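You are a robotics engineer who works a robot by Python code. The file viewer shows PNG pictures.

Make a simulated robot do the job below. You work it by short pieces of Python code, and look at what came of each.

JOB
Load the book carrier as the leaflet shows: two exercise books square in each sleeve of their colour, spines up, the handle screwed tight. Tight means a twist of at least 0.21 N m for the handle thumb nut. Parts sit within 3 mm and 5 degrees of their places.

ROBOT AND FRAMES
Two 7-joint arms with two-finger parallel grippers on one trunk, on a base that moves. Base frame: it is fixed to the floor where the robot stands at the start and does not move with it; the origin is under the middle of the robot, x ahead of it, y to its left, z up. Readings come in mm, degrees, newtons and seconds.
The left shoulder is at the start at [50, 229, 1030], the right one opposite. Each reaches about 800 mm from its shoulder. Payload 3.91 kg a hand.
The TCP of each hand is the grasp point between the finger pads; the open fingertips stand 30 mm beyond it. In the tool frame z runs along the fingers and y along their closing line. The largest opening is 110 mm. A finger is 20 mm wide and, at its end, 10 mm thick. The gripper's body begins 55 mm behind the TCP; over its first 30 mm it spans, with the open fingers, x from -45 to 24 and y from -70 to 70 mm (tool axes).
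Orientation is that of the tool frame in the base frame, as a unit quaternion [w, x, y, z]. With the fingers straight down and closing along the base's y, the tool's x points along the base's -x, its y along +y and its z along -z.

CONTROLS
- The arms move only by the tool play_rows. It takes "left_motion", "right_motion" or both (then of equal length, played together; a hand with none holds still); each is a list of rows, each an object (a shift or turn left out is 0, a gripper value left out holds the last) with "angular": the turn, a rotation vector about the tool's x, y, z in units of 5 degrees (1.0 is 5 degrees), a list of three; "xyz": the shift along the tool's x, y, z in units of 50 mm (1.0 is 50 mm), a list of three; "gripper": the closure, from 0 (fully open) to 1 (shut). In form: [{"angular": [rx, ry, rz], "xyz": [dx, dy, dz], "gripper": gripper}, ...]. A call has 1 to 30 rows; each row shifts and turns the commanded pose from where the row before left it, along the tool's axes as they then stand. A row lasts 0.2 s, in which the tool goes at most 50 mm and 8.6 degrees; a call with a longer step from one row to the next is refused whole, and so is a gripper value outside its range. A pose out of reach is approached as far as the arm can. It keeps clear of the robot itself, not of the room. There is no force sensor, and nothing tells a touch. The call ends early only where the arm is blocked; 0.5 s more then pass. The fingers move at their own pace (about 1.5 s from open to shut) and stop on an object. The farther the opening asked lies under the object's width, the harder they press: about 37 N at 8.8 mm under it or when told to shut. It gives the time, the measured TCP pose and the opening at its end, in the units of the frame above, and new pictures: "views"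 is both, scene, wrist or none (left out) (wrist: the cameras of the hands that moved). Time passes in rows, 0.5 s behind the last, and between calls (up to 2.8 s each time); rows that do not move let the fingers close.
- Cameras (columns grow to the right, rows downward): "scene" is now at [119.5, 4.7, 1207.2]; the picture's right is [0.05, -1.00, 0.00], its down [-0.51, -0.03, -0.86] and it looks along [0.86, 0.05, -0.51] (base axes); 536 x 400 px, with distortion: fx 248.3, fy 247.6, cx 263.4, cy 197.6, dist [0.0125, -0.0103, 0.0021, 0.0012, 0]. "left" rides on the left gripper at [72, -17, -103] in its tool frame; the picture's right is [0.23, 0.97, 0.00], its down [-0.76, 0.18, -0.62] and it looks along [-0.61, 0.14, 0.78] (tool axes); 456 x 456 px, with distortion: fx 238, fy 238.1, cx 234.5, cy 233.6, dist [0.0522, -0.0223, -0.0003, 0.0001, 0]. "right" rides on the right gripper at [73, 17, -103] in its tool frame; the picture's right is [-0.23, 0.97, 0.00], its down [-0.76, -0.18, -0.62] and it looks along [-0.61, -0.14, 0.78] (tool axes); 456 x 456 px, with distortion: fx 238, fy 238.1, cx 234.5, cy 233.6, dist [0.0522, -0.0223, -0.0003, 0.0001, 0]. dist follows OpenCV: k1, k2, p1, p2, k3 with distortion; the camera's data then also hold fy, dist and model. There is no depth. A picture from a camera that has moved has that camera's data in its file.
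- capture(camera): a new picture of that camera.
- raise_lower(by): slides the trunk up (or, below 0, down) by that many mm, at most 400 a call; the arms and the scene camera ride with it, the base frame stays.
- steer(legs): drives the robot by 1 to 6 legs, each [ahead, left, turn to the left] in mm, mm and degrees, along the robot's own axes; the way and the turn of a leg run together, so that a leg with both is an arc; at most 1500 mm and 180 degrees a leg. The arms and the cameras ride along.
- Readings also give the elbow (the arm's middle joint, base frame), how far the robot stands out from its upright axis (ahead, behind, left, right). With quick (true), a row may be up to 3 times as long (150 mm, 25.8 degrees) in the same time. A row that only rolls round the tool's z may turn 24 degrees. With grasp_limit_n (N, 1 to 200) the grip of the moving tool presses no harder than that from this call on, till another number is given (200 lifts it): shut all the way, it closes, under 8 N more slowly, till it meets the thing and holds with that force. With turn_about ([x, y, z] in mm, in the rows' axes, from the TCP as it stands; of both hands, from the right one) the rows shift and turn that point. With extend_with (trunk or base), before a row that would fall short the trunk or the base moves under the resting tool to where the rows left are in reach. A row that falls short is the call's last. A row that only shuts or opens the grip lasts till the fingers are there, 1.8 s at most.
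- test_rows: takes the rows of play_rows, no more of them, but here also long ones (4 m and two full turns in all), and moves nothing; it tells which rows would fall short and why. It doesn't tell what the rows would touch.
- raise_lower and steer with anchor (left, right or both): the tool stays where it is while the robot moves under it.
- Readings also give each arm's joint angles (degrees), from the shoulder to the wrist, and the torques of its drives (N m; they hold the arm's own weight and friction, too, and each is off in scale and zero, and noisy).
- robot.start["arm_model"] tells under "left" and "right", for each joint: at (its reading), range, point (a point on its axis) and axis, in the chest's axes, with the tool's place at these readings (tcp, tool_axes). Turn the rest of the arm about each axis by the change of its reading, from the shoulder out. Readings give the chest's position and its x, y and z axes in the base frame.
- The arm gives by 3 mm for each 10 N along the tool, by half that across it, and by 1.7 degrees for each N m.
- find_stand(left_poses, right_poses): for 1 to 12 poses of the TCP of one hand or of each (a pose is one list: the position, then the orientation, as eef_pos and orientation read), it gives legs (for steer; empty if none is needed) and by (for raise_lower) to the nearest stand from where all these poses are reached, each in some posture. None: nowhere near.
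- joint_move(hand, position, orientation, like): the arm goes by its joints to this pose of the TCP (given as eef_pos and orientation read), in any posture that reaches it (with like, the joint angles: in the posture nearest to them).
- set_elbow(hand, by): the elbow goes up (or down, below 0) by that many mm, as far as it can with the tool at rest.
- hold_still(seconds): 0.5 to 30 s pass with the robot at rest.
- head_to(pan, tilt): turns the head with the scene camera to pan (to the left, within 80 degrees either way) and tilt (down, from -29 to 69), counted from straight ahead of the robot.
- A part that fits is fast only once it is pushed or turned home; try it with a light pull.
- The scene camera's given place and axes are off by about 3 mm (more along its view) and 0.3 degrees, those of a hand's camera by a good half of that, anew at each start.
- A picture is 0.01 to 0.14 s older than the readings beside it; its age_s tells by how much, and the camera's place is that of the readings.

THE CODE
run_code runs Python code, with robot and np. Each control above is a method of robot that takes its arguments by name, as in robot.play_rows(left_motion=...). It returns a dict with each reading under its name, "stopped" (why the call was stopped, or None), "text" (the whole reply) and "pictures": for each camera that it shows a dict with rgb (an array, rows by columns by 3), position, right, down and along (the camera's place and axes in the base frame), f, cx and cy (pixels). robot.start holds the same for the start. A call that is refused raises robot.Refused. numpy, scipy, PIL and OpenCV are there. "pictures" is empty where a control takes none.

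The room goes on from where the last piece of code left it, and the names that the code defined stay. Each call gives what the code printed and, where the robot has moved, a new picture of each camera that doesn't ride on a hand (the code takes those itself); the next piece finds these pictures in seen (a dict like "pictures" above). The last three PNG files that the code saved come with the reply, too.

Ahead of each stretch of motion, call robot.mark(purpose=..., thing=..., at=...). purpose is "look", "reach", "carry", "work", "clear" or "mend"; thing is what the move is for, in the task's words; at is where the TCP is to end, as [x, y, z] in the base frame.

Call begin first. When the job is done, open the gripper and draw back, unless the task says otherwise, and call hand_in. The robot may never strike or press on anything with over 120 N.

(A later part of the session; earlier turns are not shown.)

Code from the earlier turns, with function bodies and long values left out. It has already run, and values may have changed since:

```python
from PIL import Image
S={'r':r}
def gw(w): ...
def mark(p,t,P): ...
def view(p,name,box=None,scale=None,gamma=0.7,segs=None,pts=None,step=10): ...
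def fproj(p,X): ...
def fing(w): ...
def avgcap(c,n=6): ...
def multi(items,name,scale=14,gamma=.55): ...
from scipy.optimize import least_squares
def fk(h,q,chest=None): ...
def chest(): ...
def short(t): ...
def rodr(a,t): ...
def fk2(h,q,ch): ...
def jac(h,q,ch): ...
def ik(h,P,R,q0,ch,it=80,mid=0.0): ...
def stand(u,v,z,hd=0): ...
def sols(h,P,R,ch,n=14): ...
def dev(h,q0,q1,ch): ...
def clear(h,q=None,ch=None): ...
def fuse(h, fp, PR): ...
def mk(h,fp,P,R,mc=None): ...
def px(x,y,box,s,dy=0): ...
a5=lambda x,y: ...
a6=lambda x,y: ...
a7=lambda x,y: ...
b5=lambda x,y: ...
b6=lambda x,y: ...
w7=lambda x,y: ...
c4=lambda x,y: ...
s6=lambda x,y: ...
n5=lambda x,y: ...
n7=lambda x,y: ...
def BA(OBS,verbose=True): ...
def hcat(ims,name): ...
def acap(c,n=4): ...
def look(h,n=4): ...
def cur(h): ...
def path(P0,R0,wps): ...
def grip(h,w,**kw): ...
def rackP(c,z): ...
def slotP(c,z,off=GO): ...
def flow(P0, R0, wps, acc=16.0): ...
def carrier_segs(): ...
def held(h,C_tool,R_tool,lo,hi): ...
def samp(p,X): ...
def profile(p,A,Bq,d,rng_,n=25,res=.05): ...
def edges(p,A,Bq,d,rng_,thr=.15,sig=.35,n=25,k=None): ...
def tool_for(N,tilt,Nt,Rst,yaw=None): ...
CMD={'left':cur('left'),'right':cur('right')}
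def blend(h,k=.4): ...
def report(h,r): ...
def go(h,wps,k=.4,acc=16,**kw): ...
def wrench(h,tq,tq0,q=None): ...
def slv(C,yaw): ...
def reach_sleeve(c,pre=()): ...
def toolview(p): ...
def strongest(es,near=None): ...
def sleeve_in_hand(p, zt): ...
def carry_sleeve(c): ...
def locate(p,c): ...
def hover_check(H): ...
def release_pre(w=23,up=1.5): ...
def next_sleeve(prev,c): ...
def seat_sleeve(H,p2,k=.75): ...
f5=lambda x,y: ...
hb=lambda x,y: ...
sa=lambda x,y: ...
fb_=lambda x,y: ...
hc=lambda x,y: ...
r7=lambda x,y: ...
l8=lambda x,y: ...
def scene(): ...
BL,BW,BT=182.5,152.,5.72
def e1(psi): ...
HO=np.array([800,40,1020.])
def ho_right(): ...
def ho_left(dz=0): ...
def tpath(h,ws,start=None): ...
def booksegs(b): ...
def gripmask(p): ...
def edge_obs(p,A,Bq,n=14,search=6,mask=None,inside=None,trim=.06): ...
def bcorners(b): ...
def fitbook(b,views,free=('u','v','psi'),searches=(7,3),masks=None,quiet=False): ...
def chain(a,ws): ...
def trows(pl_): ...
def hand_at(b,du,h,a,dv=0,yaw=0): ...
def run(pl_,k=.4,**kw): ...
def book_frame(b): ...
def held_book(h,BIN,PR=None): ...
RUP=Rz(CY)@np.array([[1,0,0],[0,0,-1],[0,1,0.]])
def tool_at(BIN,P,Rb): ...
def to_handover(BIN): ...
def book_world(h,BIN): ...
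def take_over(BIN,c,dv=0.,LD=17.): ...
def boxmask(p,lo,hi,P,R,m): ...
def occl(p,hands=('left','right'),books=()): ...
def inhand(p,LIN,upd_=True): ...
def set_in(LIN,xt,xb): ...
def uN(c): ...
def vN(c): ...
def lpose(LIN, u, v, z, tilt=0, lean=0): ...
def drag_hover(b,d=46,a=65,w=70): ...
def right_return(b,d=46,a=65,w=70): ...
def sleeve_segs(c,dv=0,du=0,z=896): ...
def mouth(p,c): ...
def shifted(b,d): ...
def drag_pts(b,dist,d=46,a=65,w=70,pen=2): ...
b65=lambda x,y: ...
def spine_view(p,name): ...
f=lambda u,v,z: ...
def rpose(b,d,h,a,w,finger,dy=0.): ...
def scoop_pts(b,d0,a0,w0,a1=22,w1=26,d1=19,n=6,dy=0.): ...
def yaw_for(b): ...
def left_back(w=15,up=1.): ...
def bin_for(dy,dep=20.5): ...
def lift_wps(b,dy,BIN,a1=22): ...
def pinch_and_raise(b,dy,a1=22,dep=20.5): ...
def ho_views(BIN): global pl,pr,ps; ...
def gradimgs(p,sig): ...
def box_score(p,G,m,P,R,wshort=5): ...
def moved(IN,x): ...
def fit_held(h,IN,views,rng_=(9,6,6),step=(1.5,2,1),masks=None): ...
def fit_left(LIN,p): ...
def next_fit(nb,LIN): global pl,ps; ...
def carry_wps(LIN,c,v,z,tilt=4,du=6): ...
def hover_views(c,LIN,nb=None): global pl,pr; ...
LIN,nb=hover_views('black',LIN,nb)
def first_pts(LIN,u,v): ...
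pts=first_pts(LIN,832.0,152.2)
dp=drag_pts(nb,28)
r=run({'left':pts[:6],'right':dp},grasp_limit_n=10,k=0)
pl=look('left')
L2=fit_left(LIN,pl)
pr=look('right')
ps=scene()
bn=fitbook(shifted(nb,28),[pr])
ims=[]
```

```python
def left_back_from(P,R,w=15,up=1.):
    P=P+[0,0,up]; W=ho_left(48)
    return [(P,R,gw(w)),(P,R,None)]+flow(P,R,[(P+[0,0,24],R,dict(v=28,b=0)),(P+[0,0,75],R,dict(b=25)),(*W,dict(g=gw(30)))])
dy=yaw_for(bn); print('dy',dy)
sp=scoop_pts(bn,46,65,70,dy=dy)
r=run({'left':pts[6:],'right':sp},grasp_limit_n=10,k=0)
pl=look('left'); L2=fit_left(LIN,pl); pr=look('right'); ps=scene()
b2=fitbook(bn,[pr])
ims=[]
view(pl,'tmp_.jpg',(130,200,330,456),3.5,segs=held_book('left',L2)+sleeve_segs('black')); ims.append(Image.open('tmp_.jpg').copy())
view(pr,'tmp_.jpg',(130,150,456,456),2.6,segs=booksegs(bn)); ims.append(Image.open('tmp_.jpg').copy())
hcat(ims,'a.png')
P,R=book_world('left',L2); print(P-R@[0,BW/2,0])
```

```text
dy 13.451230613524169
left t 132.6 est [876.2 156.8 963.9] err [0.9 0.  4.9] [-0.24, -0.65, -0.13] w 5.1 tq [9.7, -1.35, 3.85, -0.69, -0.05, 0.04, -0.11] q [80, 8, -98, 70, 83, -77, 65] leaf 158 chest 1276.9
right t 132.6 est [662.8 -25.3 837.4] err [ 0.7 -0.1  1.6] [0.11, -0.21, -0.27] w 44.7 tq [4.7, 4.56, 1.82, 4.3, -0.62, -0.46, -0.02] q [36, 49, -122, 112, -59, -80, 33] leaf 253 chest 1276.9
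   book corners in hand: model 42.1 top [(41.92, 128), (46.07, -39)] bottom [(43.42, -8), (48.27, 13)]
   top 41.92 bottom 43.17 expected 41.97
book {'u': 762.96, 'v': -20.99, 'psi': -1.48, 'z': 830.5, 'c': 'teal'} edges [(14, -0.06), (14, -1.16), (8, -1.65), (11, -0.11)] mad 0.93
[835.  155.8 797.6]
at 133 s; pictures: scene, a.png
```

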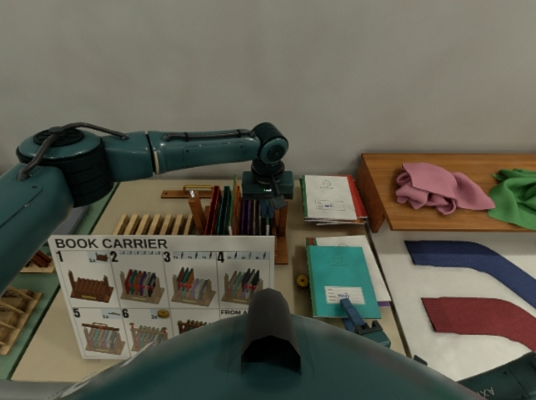

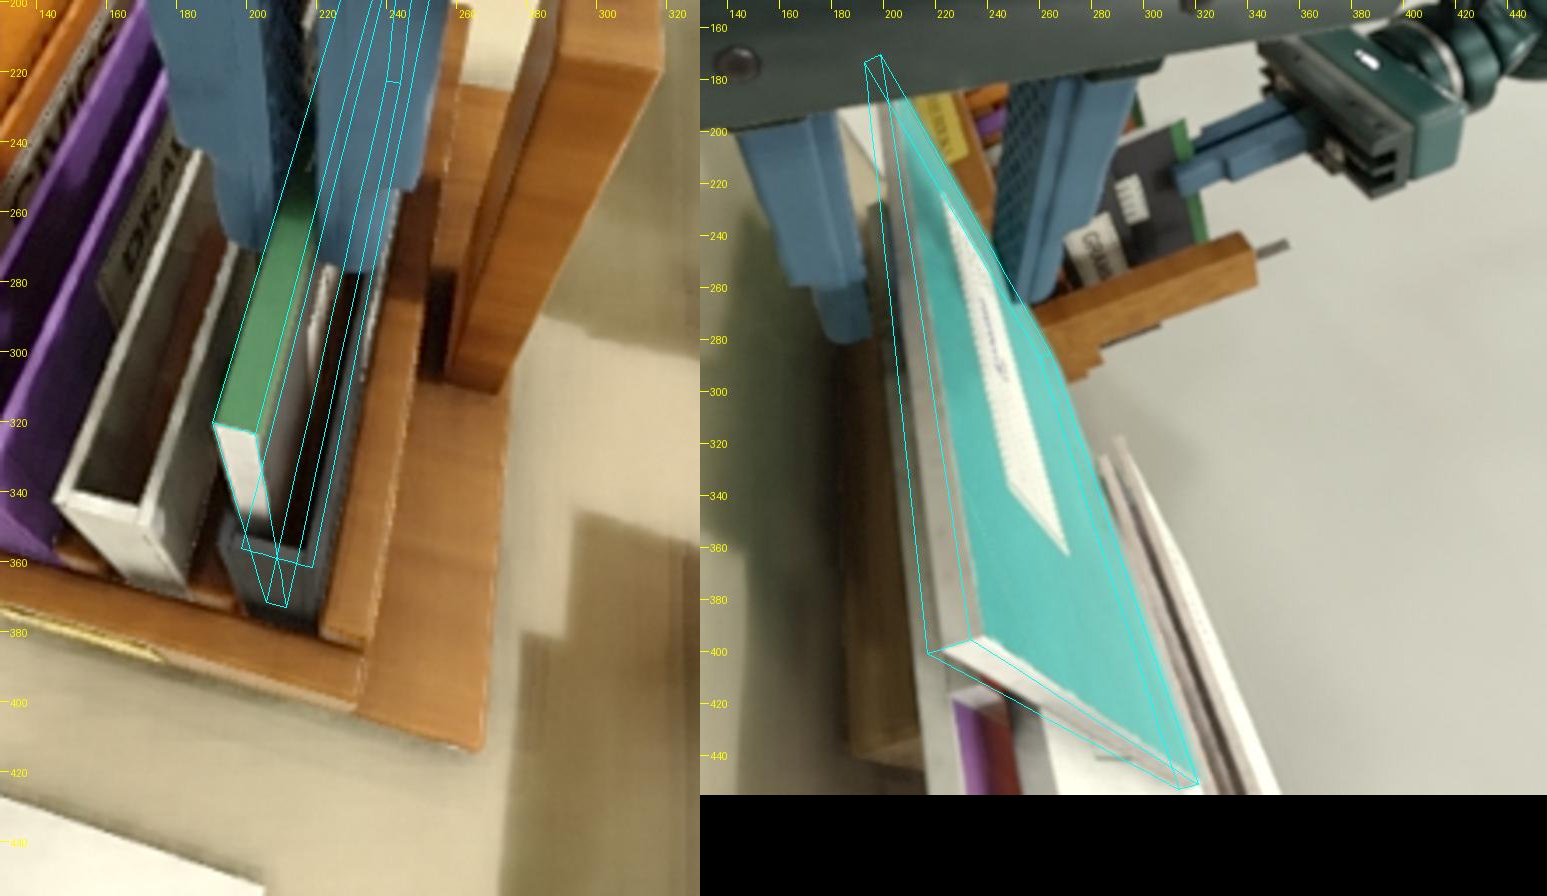

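```python
ims=[]
sg=sum([sleeve_segs(c) for c in ('black','white','purple')],[])
view(pl,'tmp_.jpg',(130,300,250,400),7,gamma=.5,segs=sg); ims.append(Image.open('tmp_.jpg').copy())
view(pr,'tmp_.jpg',(140,170,300,330),4.4,gamma=.6,segs=booksegs(bn)); ims.append(Image.open('tmp_.jpg').copy())
hcat(ims,'a.png')
view(ps,'b.png',(290,230,410,360),8,segs=booksegs(bn))
print(S['r']['right_grip_width'], S['r']['text'][:1500])
```

```text
44.7 time: 132.6
left_eef_pos: [889.0, -59.9, 964.0]
left_orientation: [0.006, 0.119, 0.993, -0.003]
left_grip_width: 5.1
left_joint angles: [80.0, 7.5, -98.5, 70.5, 83.2, -77.1, 64.7]
left_joint torques: [9.7, -1.35, 3.85, -0.69, -0.05, 0.04, -0.11]
left_elbow: [808.3, 222.0, 1219.9]
right_eef_pos: [637.4, -185.2, 837.1]
right_orientation: [0.389, -0.573, 0.598, -0.403]
right_grip_width: 44.7
right_joint angles: [35.8, 48.9, -122.3, 112.1, -58.6, -79.7, 33.4]
right_joint torques: [4.7, 4.56, 1.82, 4.3, -0.62, -0.46, -0.02]
right_elbow: [455.2, -413.3, 1096.0]
left joints allow a turn about the tool's z of: [230.0, -110.0]
right joints allow a turn about the tool's z of: [70.0, -210.0]
trunk travel left (down, up): [-496.0, 7.0]
robot x, y, heading: [401.1, 64.5, -14.3]
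stands out: [545.0, 295.0, 315.0, 523.0]
chest position: [403.2, 65.6, 1276.9]
chest axes: [[0.9705, -0.2411, 0.0007], [0.2411, 0.9705, 0.0], [-0.0007, 0.0002, 1.0]]
head pan, tilt: [0.1, 47.9]
at 133 s; pictures: a.png, b.png
```

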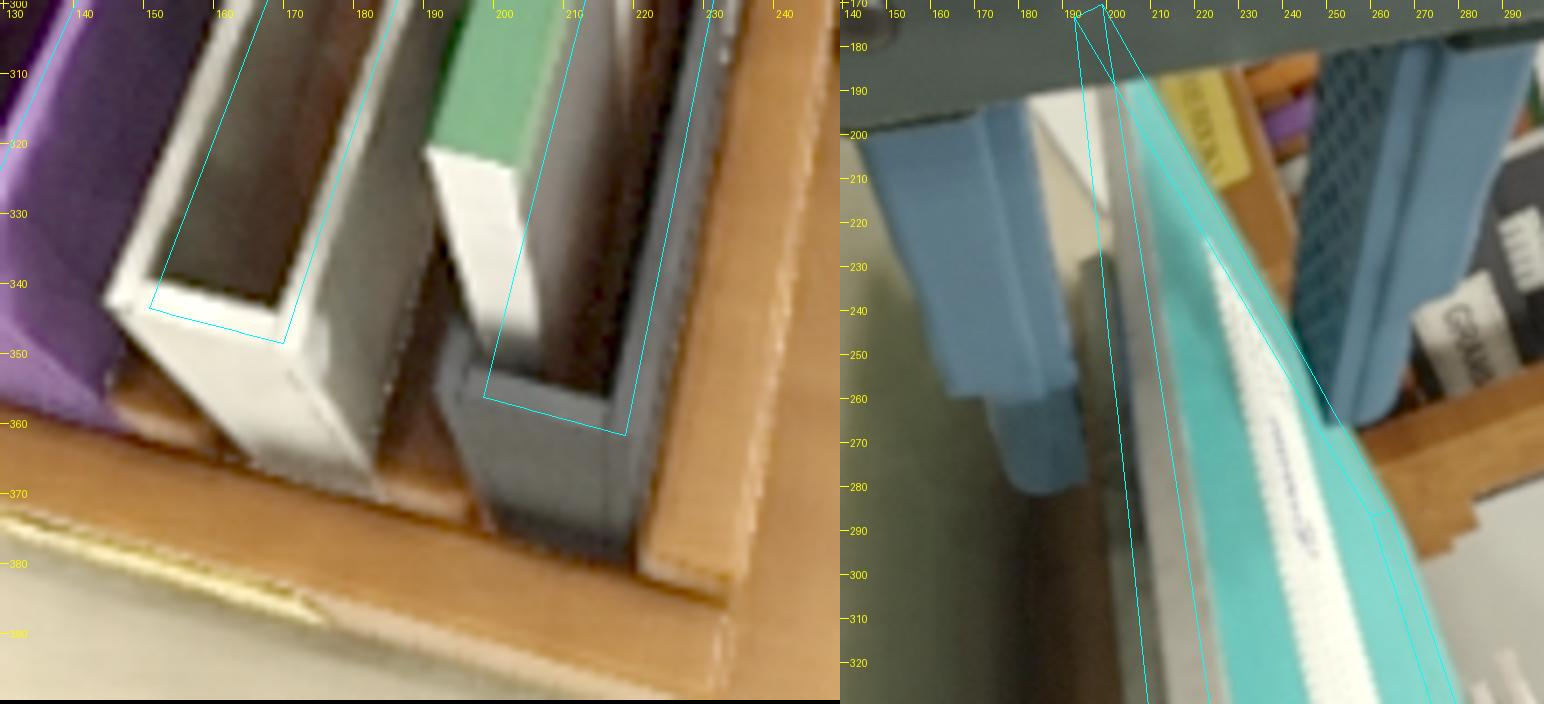

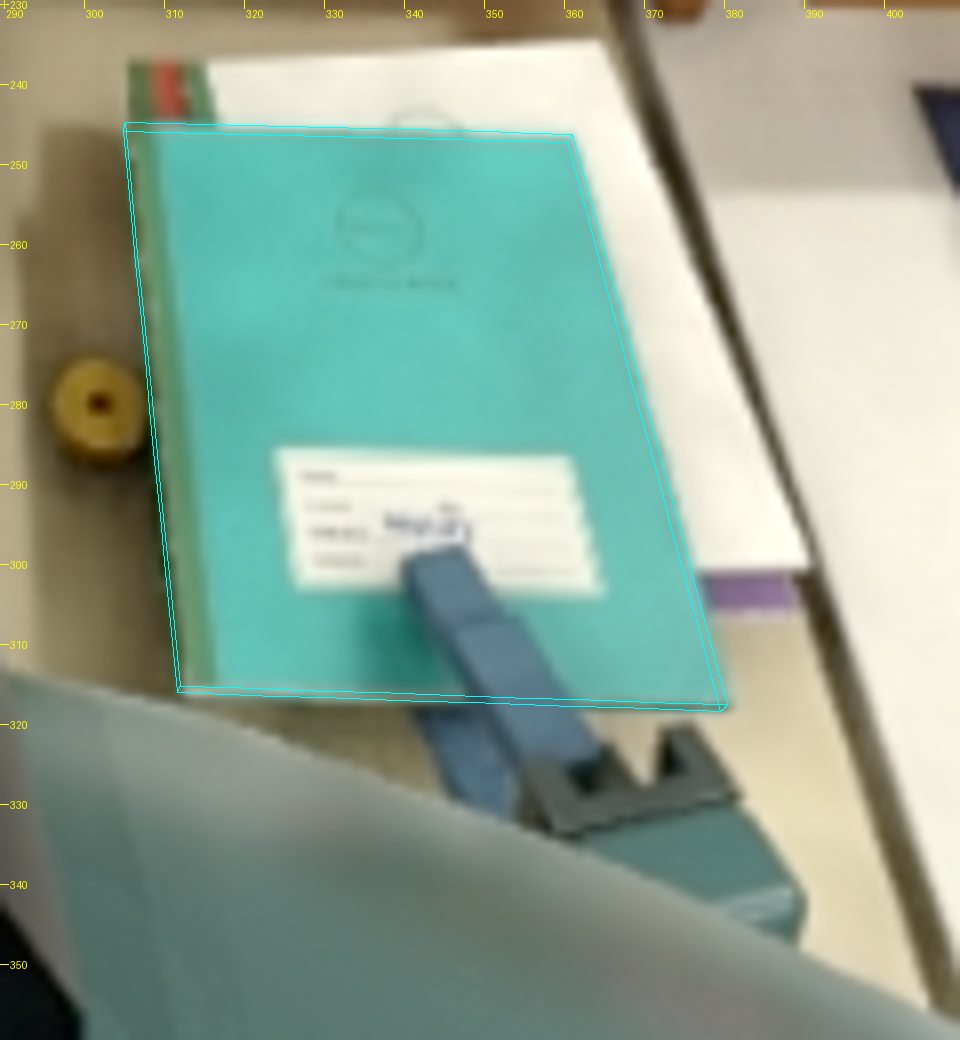

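```python
def pinch_and_raise(b,dy,a1=22,dep=20.5,left=None):
    BIN=bin_for(dy,dep); mark('carry',b['c']+' exercise book',tool_at(BIN,HO,RUP)[0])
    pts=[(*CMD['right'],1.0)]+flow(*CMD['right'],lift_wps(b,dy,BIN,a1))
    d={'right':pts}
    if left is not None: d['left']=left; print('rows',len(left),len(pts))
    run(d,grasp_limit_n=32)
    ho_views(BIN); return BIN
lb=left_back(up=3.); lb=[lb[0]]+lb[2:]
BIN=pinch_and_raise(bn,dy,left=lb)
BIN,x=fit_held('right',BIN,[pr,pl,ps]); ho_views(BIN)
```

```text
rows 9 17
right t 137.3 est [ 791.6   38.7 1013.4] err [ 0.3 -1.2  0.3] [0.32, -0.02, -0.12] w 4.9 tq [7.9, 1.54, 4.06, 4.24, -1.2, -0.47, 0.07] q [39, 38, -100, 113, -69, -92, 108] leaf 129 chest 1275.7
left t 137.3 est [ 842.3   42.9 1156.9] err [ 0.3  2.6 -0.1] [-0.25, -0.18, -0.26] w 30.3 tq [12.34, 0.51, 5.98, -1.53, -0.05, -0.02, -0.13] q [98, -10, -87, 61, 96, -95, 71] leaf 273 chest 1275.7
   held fit: along, up, turn, side(other hand), side(scene) [-4.8, 6.47, 1.88, 0.0, -2.35]
at 137 s; pictures: scene, a.png
```

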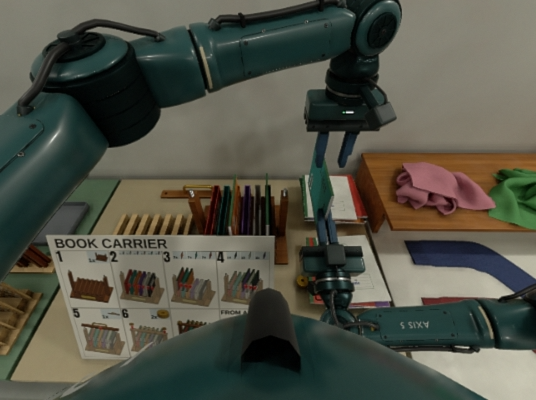

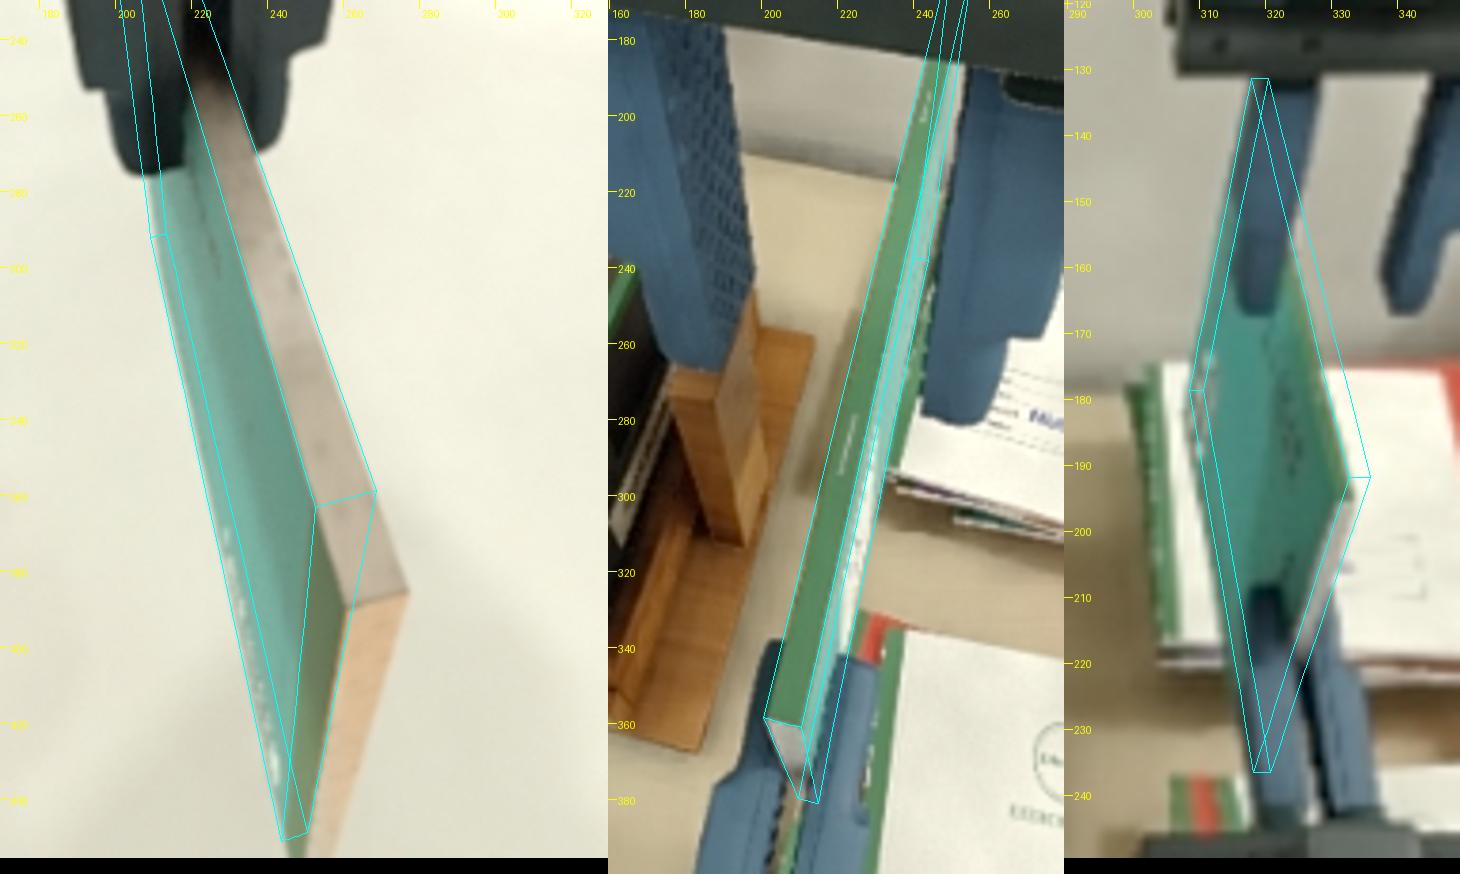

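```python
B0=bin_for(dy,20.5)
P,R=book_world('right',B0); print(P,R)
for s in ([0,BW/2,0],[0,-BW/2,0]): print(P+R@s, fproj(pr,P+R@s), fproj(pl,P+R@s), fproj(ps,P+R@s))
BIN,x=fit_held('right',B0,[pr,pl,ps],rng_=(12,16,8)); ho_views(BIN)
```

```text
[ 800.3   38.7 1020.3] [[ 1. -0.  0.]
 [ 0. -0. -1.]
 [ 0.  1. -0.]]
[ 800.3   38.3 1096.3] [[198.2 176. ]] [[209.1 347.6]] [[332.8 191.3]]
[800.3  39.1 944.3] [[267.4 385.3]] [[212.8 378.4]] [[318.9 237.3]]
   held fit: along, up, turn, side(other hand), side(scene) [-4.83, 6.54, 1.83, 0.02, -2.27]
at 137 s; pictures: a.png
```

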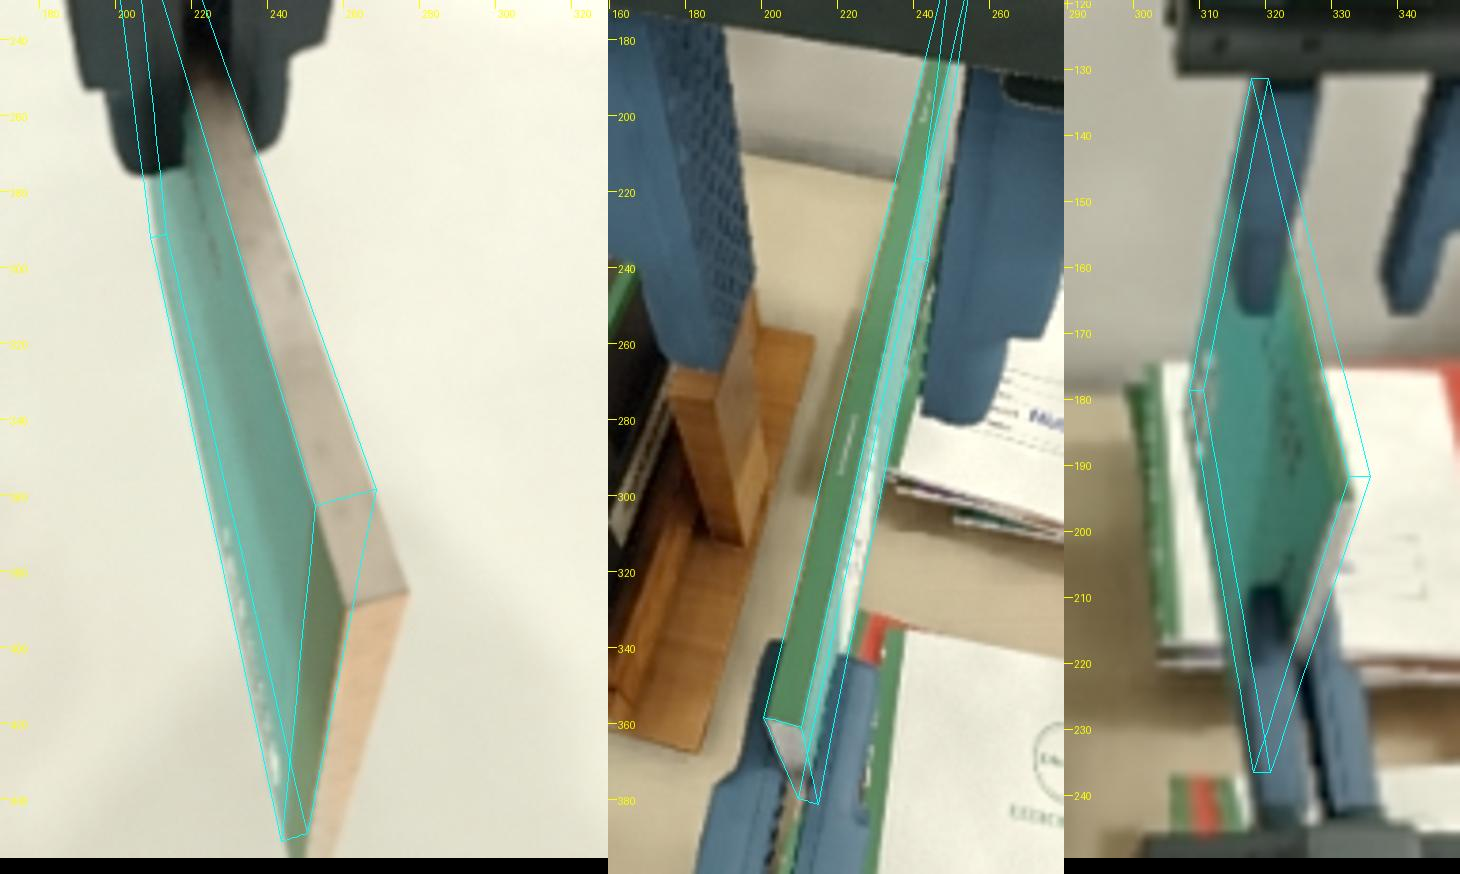

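```python
def fit_pts(h,IN,obs):
    P,R=cur(h)
    def f(x):
        M=moved(IN,x); Pw,Rw=P+R@M[0],R@M[1]
        return np.concatenate([fproj(p,Pw+Rw@(np.array(X,float)+[0,0,x[3] if p.get('h')!=h else 0]))[0]-q for p,X,q in obs]+[[x[2]*.1,x[3]*.3]])
    res=least_squares(f,[0,0,0,0]); print(res.x,res.fun); return moved(IN,res.x),res.x
BIN,x=fit_pts('right',B0,[(pr,[0,-BW/2,0],(269,387.5)),(pl,[0,BW/2,0],(206,359.7)),(ps,[0,BW/2,0],(333.5,195))])
BIN,x=fit_held('right',BIN,[pr,pl,ps],rng_=(1.5,2,1)); ho_views(BIN)
```

```text
[-3.9 -1.2  1.8 -0.2] [ 0.1  0.   0.1  0.2 -0.3 -0.7  0.2 -0.1]
   held fit: along, up, turn, side(other hand), side(scene) [-0.25, -0.31, -0.27, -0.62, -1.32]
at 137 s; pictures: a.png
```

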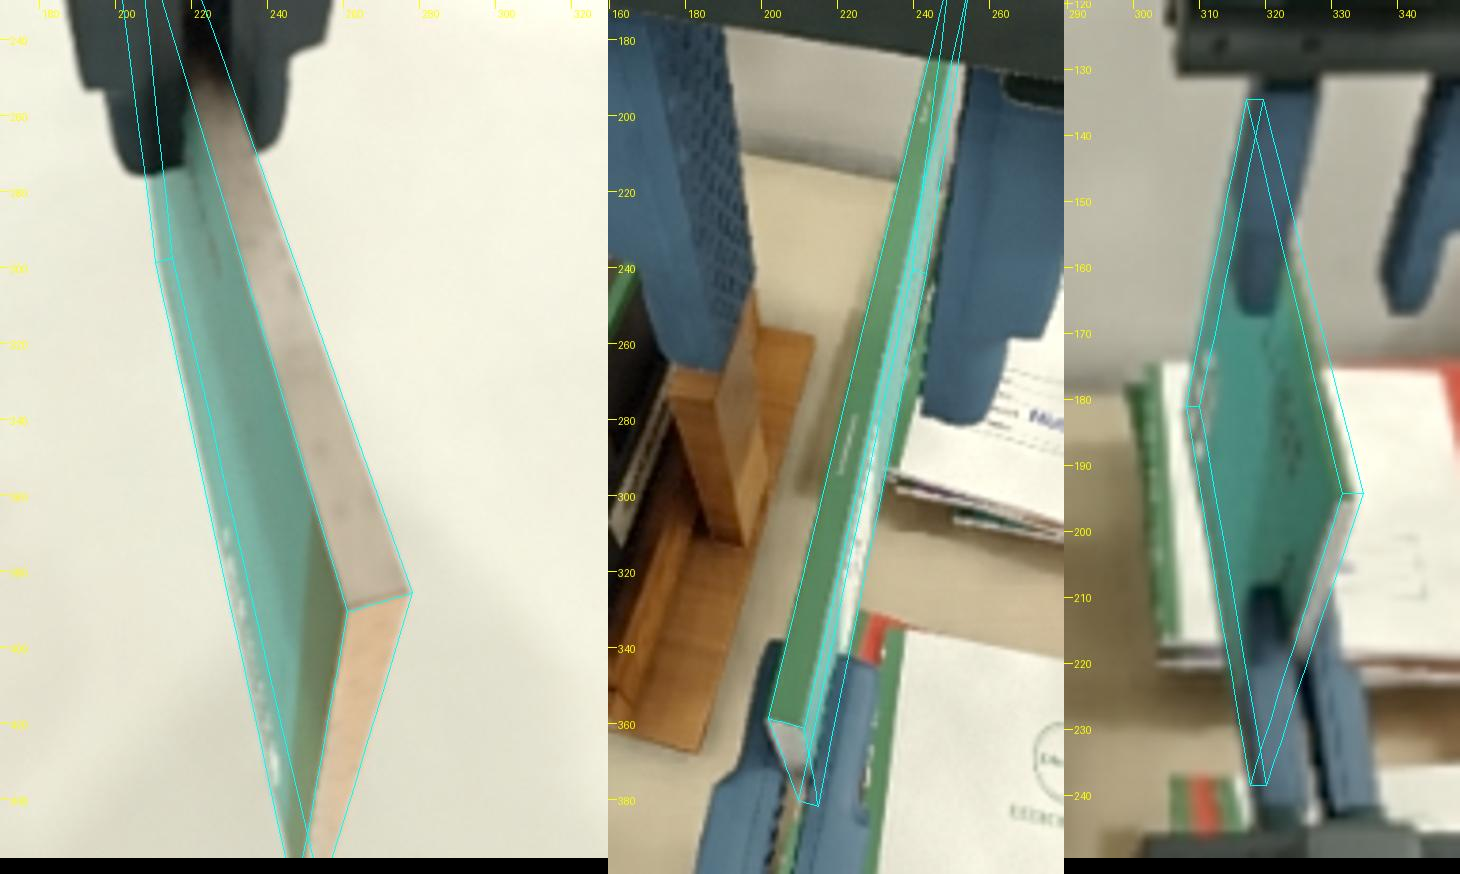

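```python
LIN=take_over(BIN,'teal')
nb=next_fit(dict(u=791,v=-52,psi=3.5,z=824.6,c='white'),LIN)
LIN=fit_left(LIN,pl)
ims=[]
view(pl,'tmp_.jpg',(160,230,456,456),2.8,segs=held_book('left',LIN)+booksegs(nb)); ims.append(Image.open('tmp_.jpg').copy())
view(ps,'tmp_.jpg',(290,220,410,330),5.5,segs=booksegs(nb)); ims.append(Image.open('tmp_.jpg').copy())
hcat(ims,'a.png')
```

```text
left t 138.5 est [ 835.3   37.9 1109.6] err [-0.5 -0.5  0.7] [0.0, -0.08, -0.13] w 30.3 tq [12.86, -0.36, 6.5, -1.44, 0.03, 0.03, -0.13] q [95, -10, -92, 64, 94, -90, 74] leaf 255 chest 1275.3
left grip 5.0 t 139.6 None
right grip 30.0 t 140.4 None
book in left hand [41.5  0.8 89.4] turn 0.1
book {'u': 791.95, 'v': -54.0, 'psi': 3.63, 'z': 824.6, 'c': 'white'} edges [(12, 0.05), (15, 0.01), (0, 0.0), (0, 0.0)] mad 0.09
   book corners in hand: model 41.5 top [(41.96, 95), (43.06, -19)] bottom [(36.56, -4), (38.31, 8), (41.71, -18)]
   top 41.96 bottom 41.46 expected 42.22
at 140 s; pictures: scene, a.png
```

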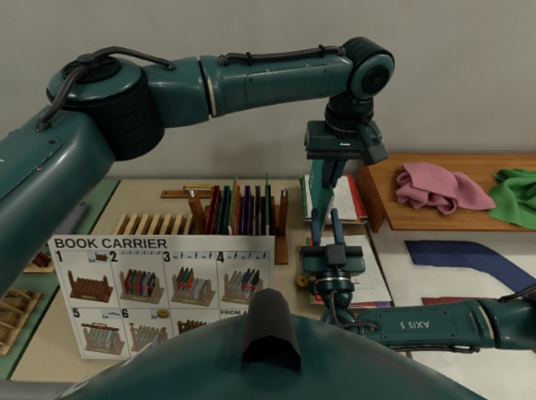

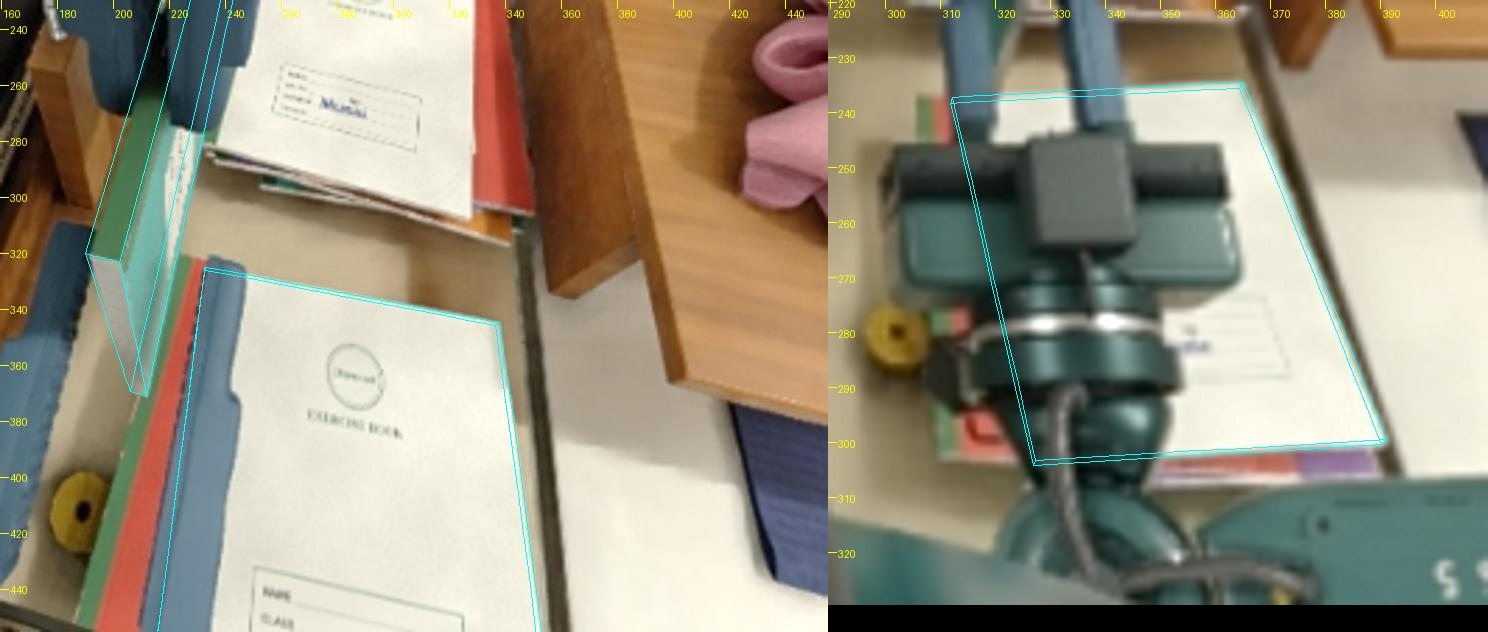

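```python
c='teal'
wp=carry_wps(LIN,c,vN(c)+.5,906)
mark('carry','teal exercise book',wp[-1][0])
run({'left':flow(*CMD['left'],wp),'right':right_return(nb)})
LIN,nb=hover_views(c,LIN,nb)
```

```text
left t 145.1 est [ 864.1  276.8 1073.6] err [-1.6  1.  -0.2] [-0.13, -0.0, 0.27] w 4.8 tq [12.8, -0.93, 7.57, -0.85, -0.21, 0.06, -0.1] q [90, 32, -93, 95, 86, -85, 64] leaf 229 chest 1277.5
right t 145.1 est [702.8 -59.7 850.5] err [0.3 0.  1.5] [-0.18, -0.14, -0.09] w 69.7 tq [7.16, 2.35, 3.81, 3.4, -0.39, -0.06, 0.07] q [66, 55, -122, 124, 14, -60, 8] leaf 225 chest 1277.5
   book corners in hand: model 41.7 top [(41.91, 163), (45.06, -51)] bottom [(35.76, 16), (41.86, -92), (46.81, 41)]
   top 41.91 bottom 41.61 expected 41.41
   mouth (model v 275.1 u 829.3): across [(265.02, 14), (269.07, -23), (273.37, 18), (280.17, -15), (282.27, 23), (284.32, -22)] right rim [(264.82, 8), (267.07, 7), (269.07, -13), (272.62, 11)] near wall [(829.92, -40)]
book {'u': 790.56, 'v': -51.91, 'psi': 3.25, 'z': 825.41, 'c': 'white'} edges [(14, 0.02), (14, -0.0), (1, 0.93), (11, -0.01)] mad 0.05
   near bottom corner [833.6 276.  905.8]
at 145 s; pictures: scene, a.png
```

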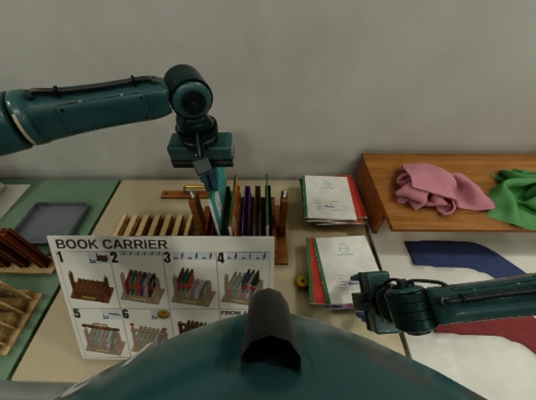

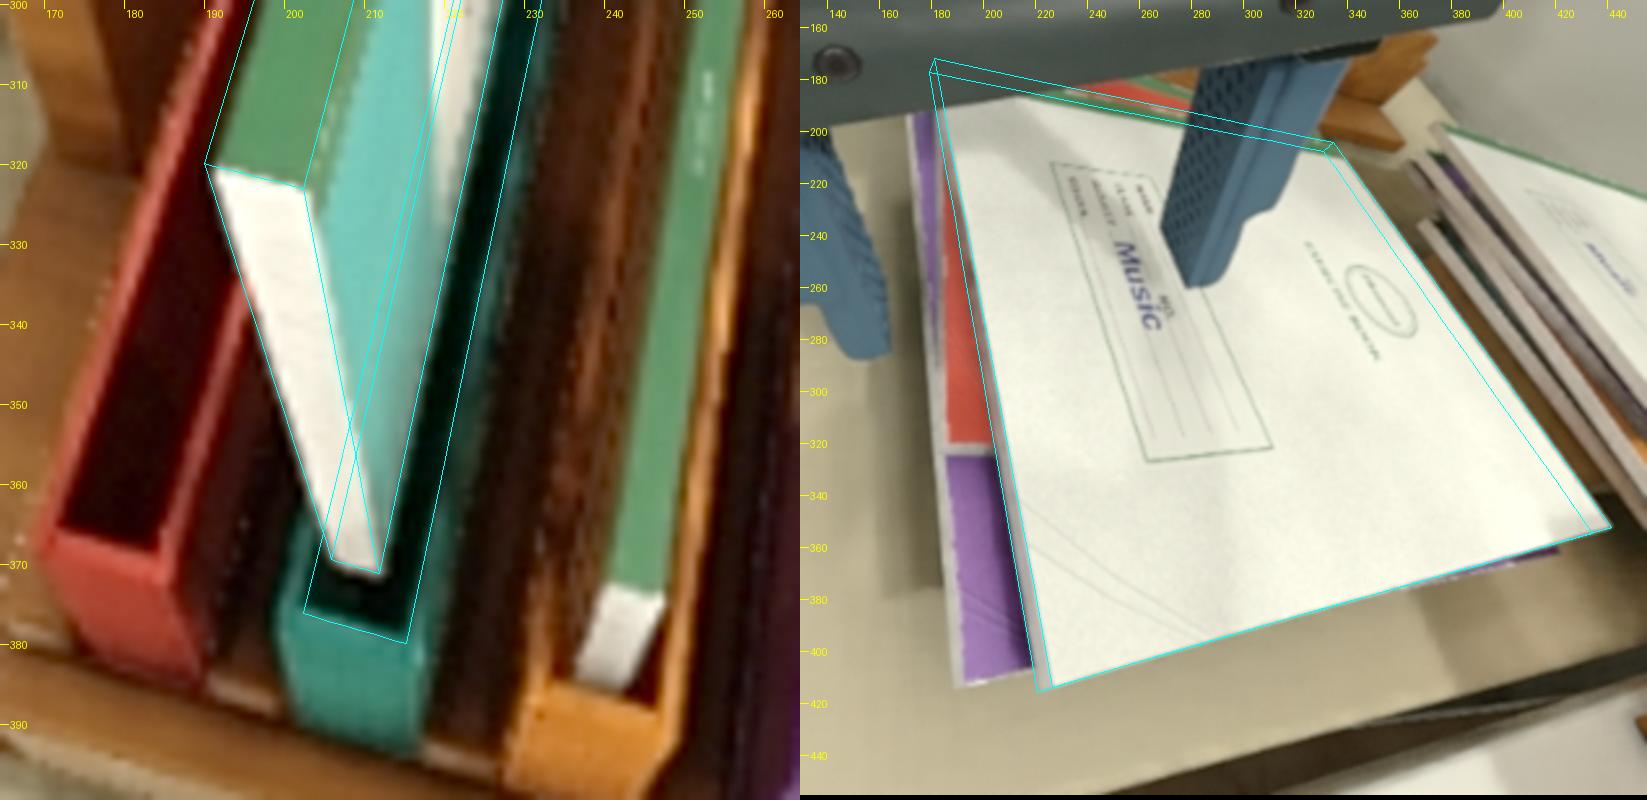

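```python
def stepA(c,uw,vc,nb,dist,**kw):
    global pl,pr,ps,pts,L2
    CMD['left']=(pl['P'],pl['R']); d={}
    pts=first_pts(LIN,uw,vc); d['left']=pts[:6]
    if nb is not None and dist:
        CMD['right']=(pr['P'],pr['R']); d['right']=drag_pts(nb,dist,**kw)
    mark('carry',c+' exercise book',pts[-1][0])
    run(d,grasp_limit_n=10,k=0)
    return checkA(c,nb,dist)
def checkA(c,nb,dist):
    global pl,pr,ps,L2
    pl=look('left'); L2=fit_left(LIN,pl); ims=[]; bn=None
    view(pl,'tmp_.jpg',(150,250,290,420),4.7,segs=held_book('left',LIN)+sleeve_segs(c)); ims.append(Image.open('tmp_.jpg').copy())
    if nb is not None:
        pr=look('right'); bn=fitbook(shifted(nb,dist),[pr])
        view(pr,'tmp_.jpg',(130,150,456,456),2.6,segs=booksegs(bn)); ims.append(Image.open('tmp_.jpg').copy())
    hcat(ims,'a.png'); return bn
nb['z']=824.9
bn=stepA('teal',829.9,275.9,nb,34)
```

```text
left t 146.9 est [ 871.9  276.5 1042.2] err [-0.  -0.2  0.7] [-0.01, -0.4, -0.33] w 5.2 tq [12.16, -0.71, 6.58, -1.22, -0.24, 0.16, -0.1] q [87, 29, -94, 90, 86, -84, 60] leaf 208 chest 1277.5
right t 146.9 est [669.  -57.2 837. ] err [1.9 1.8 1.7] [0.46, -1.06, -0.09] w 70.6 tq [3.06, 3.46, 0.47, 3.35, 0.77, 0.03, 0.12] q [59, 56, -123, 126, 5, -62, 13] leaf 234 chest 1277.5
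   book corners in hand: model 41.8 top [(44.16, 90), (45.21, -111)] bottom [(35.56, 31), (38.71, 5), (47.76, -16)]
   top 44.16 bottom 43.86 expected 43.86
book {'u': 759.13, 'v': -51.96, 'psi': 3.36, 'z': 824.9, 'c': 'white'} edges [(13, 0.01), (13, 0.19), (1, 0.79), (10, 0.04)] mad 0.13
at 147 s; pictures: scene, a.png
```

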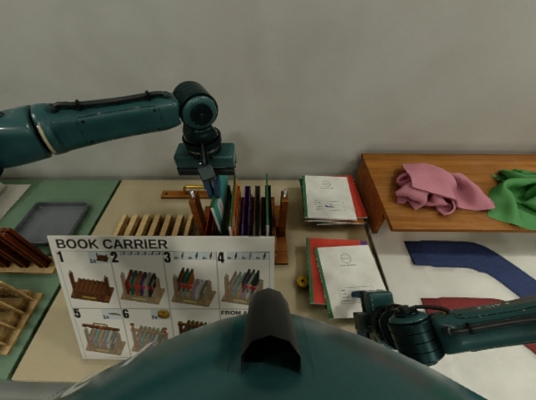

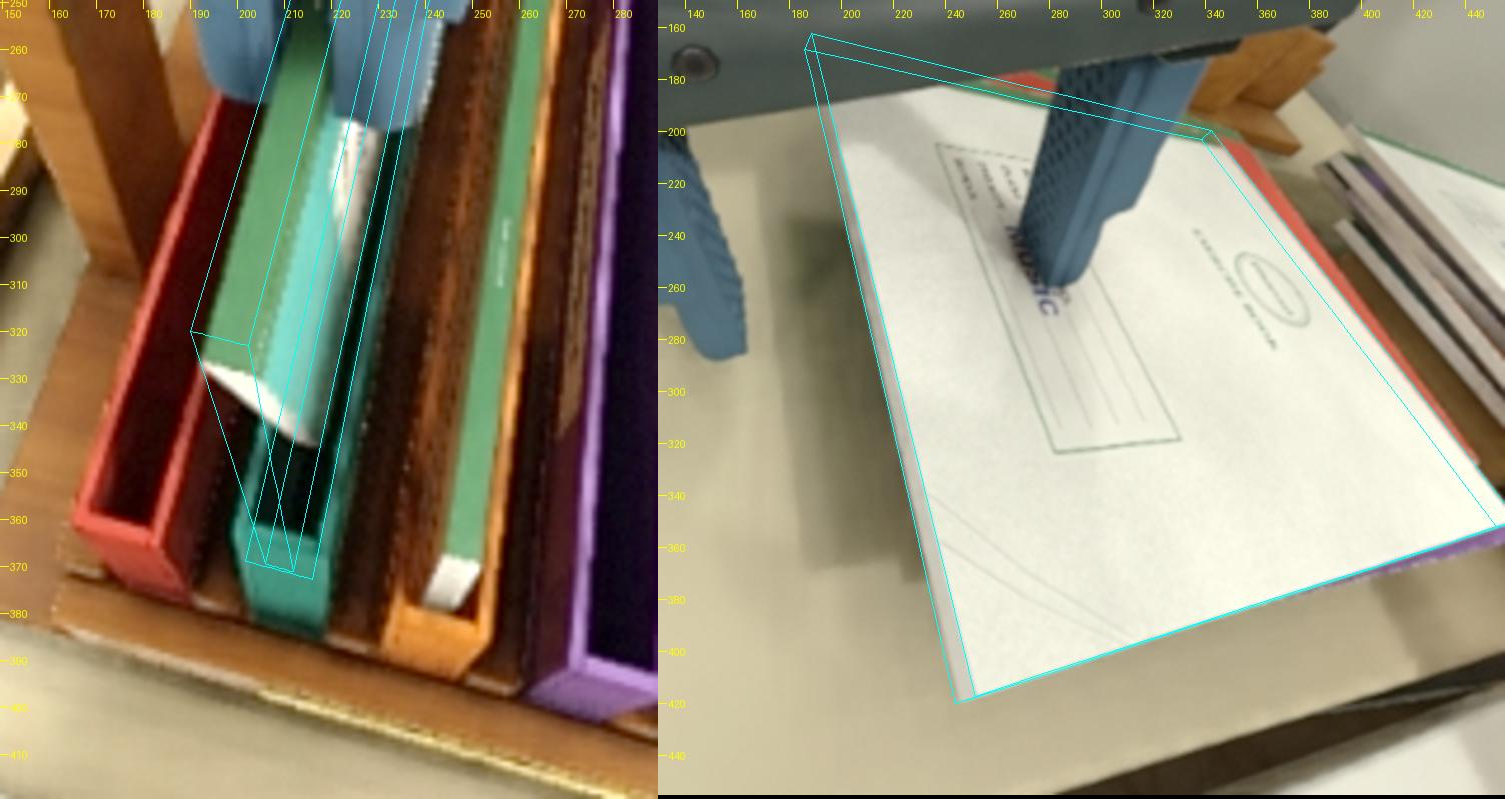

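```python
ps=scene(); pr=look('right')
sg=sleeve_segs('teal')
ims=[]
view(ps,'tmp_.jpg',(190,140,260,245),9,segs=held_book('left',LIN)+sg); ims.append(Image.open('tmp_.jpg').copy())
view(ps,'tmp_.jpg',(190,140,260,245),9); ims.append(Image.open('tmp_.jpg').copy())
hcat(ims,'a.png')
view(pl,'b.png',(130,0,380,420),2.8)
view(pr,'c.png',(250,0,456,220),5)
```

```text
at 147 s; pictures: a.png, b.png, c.png
```

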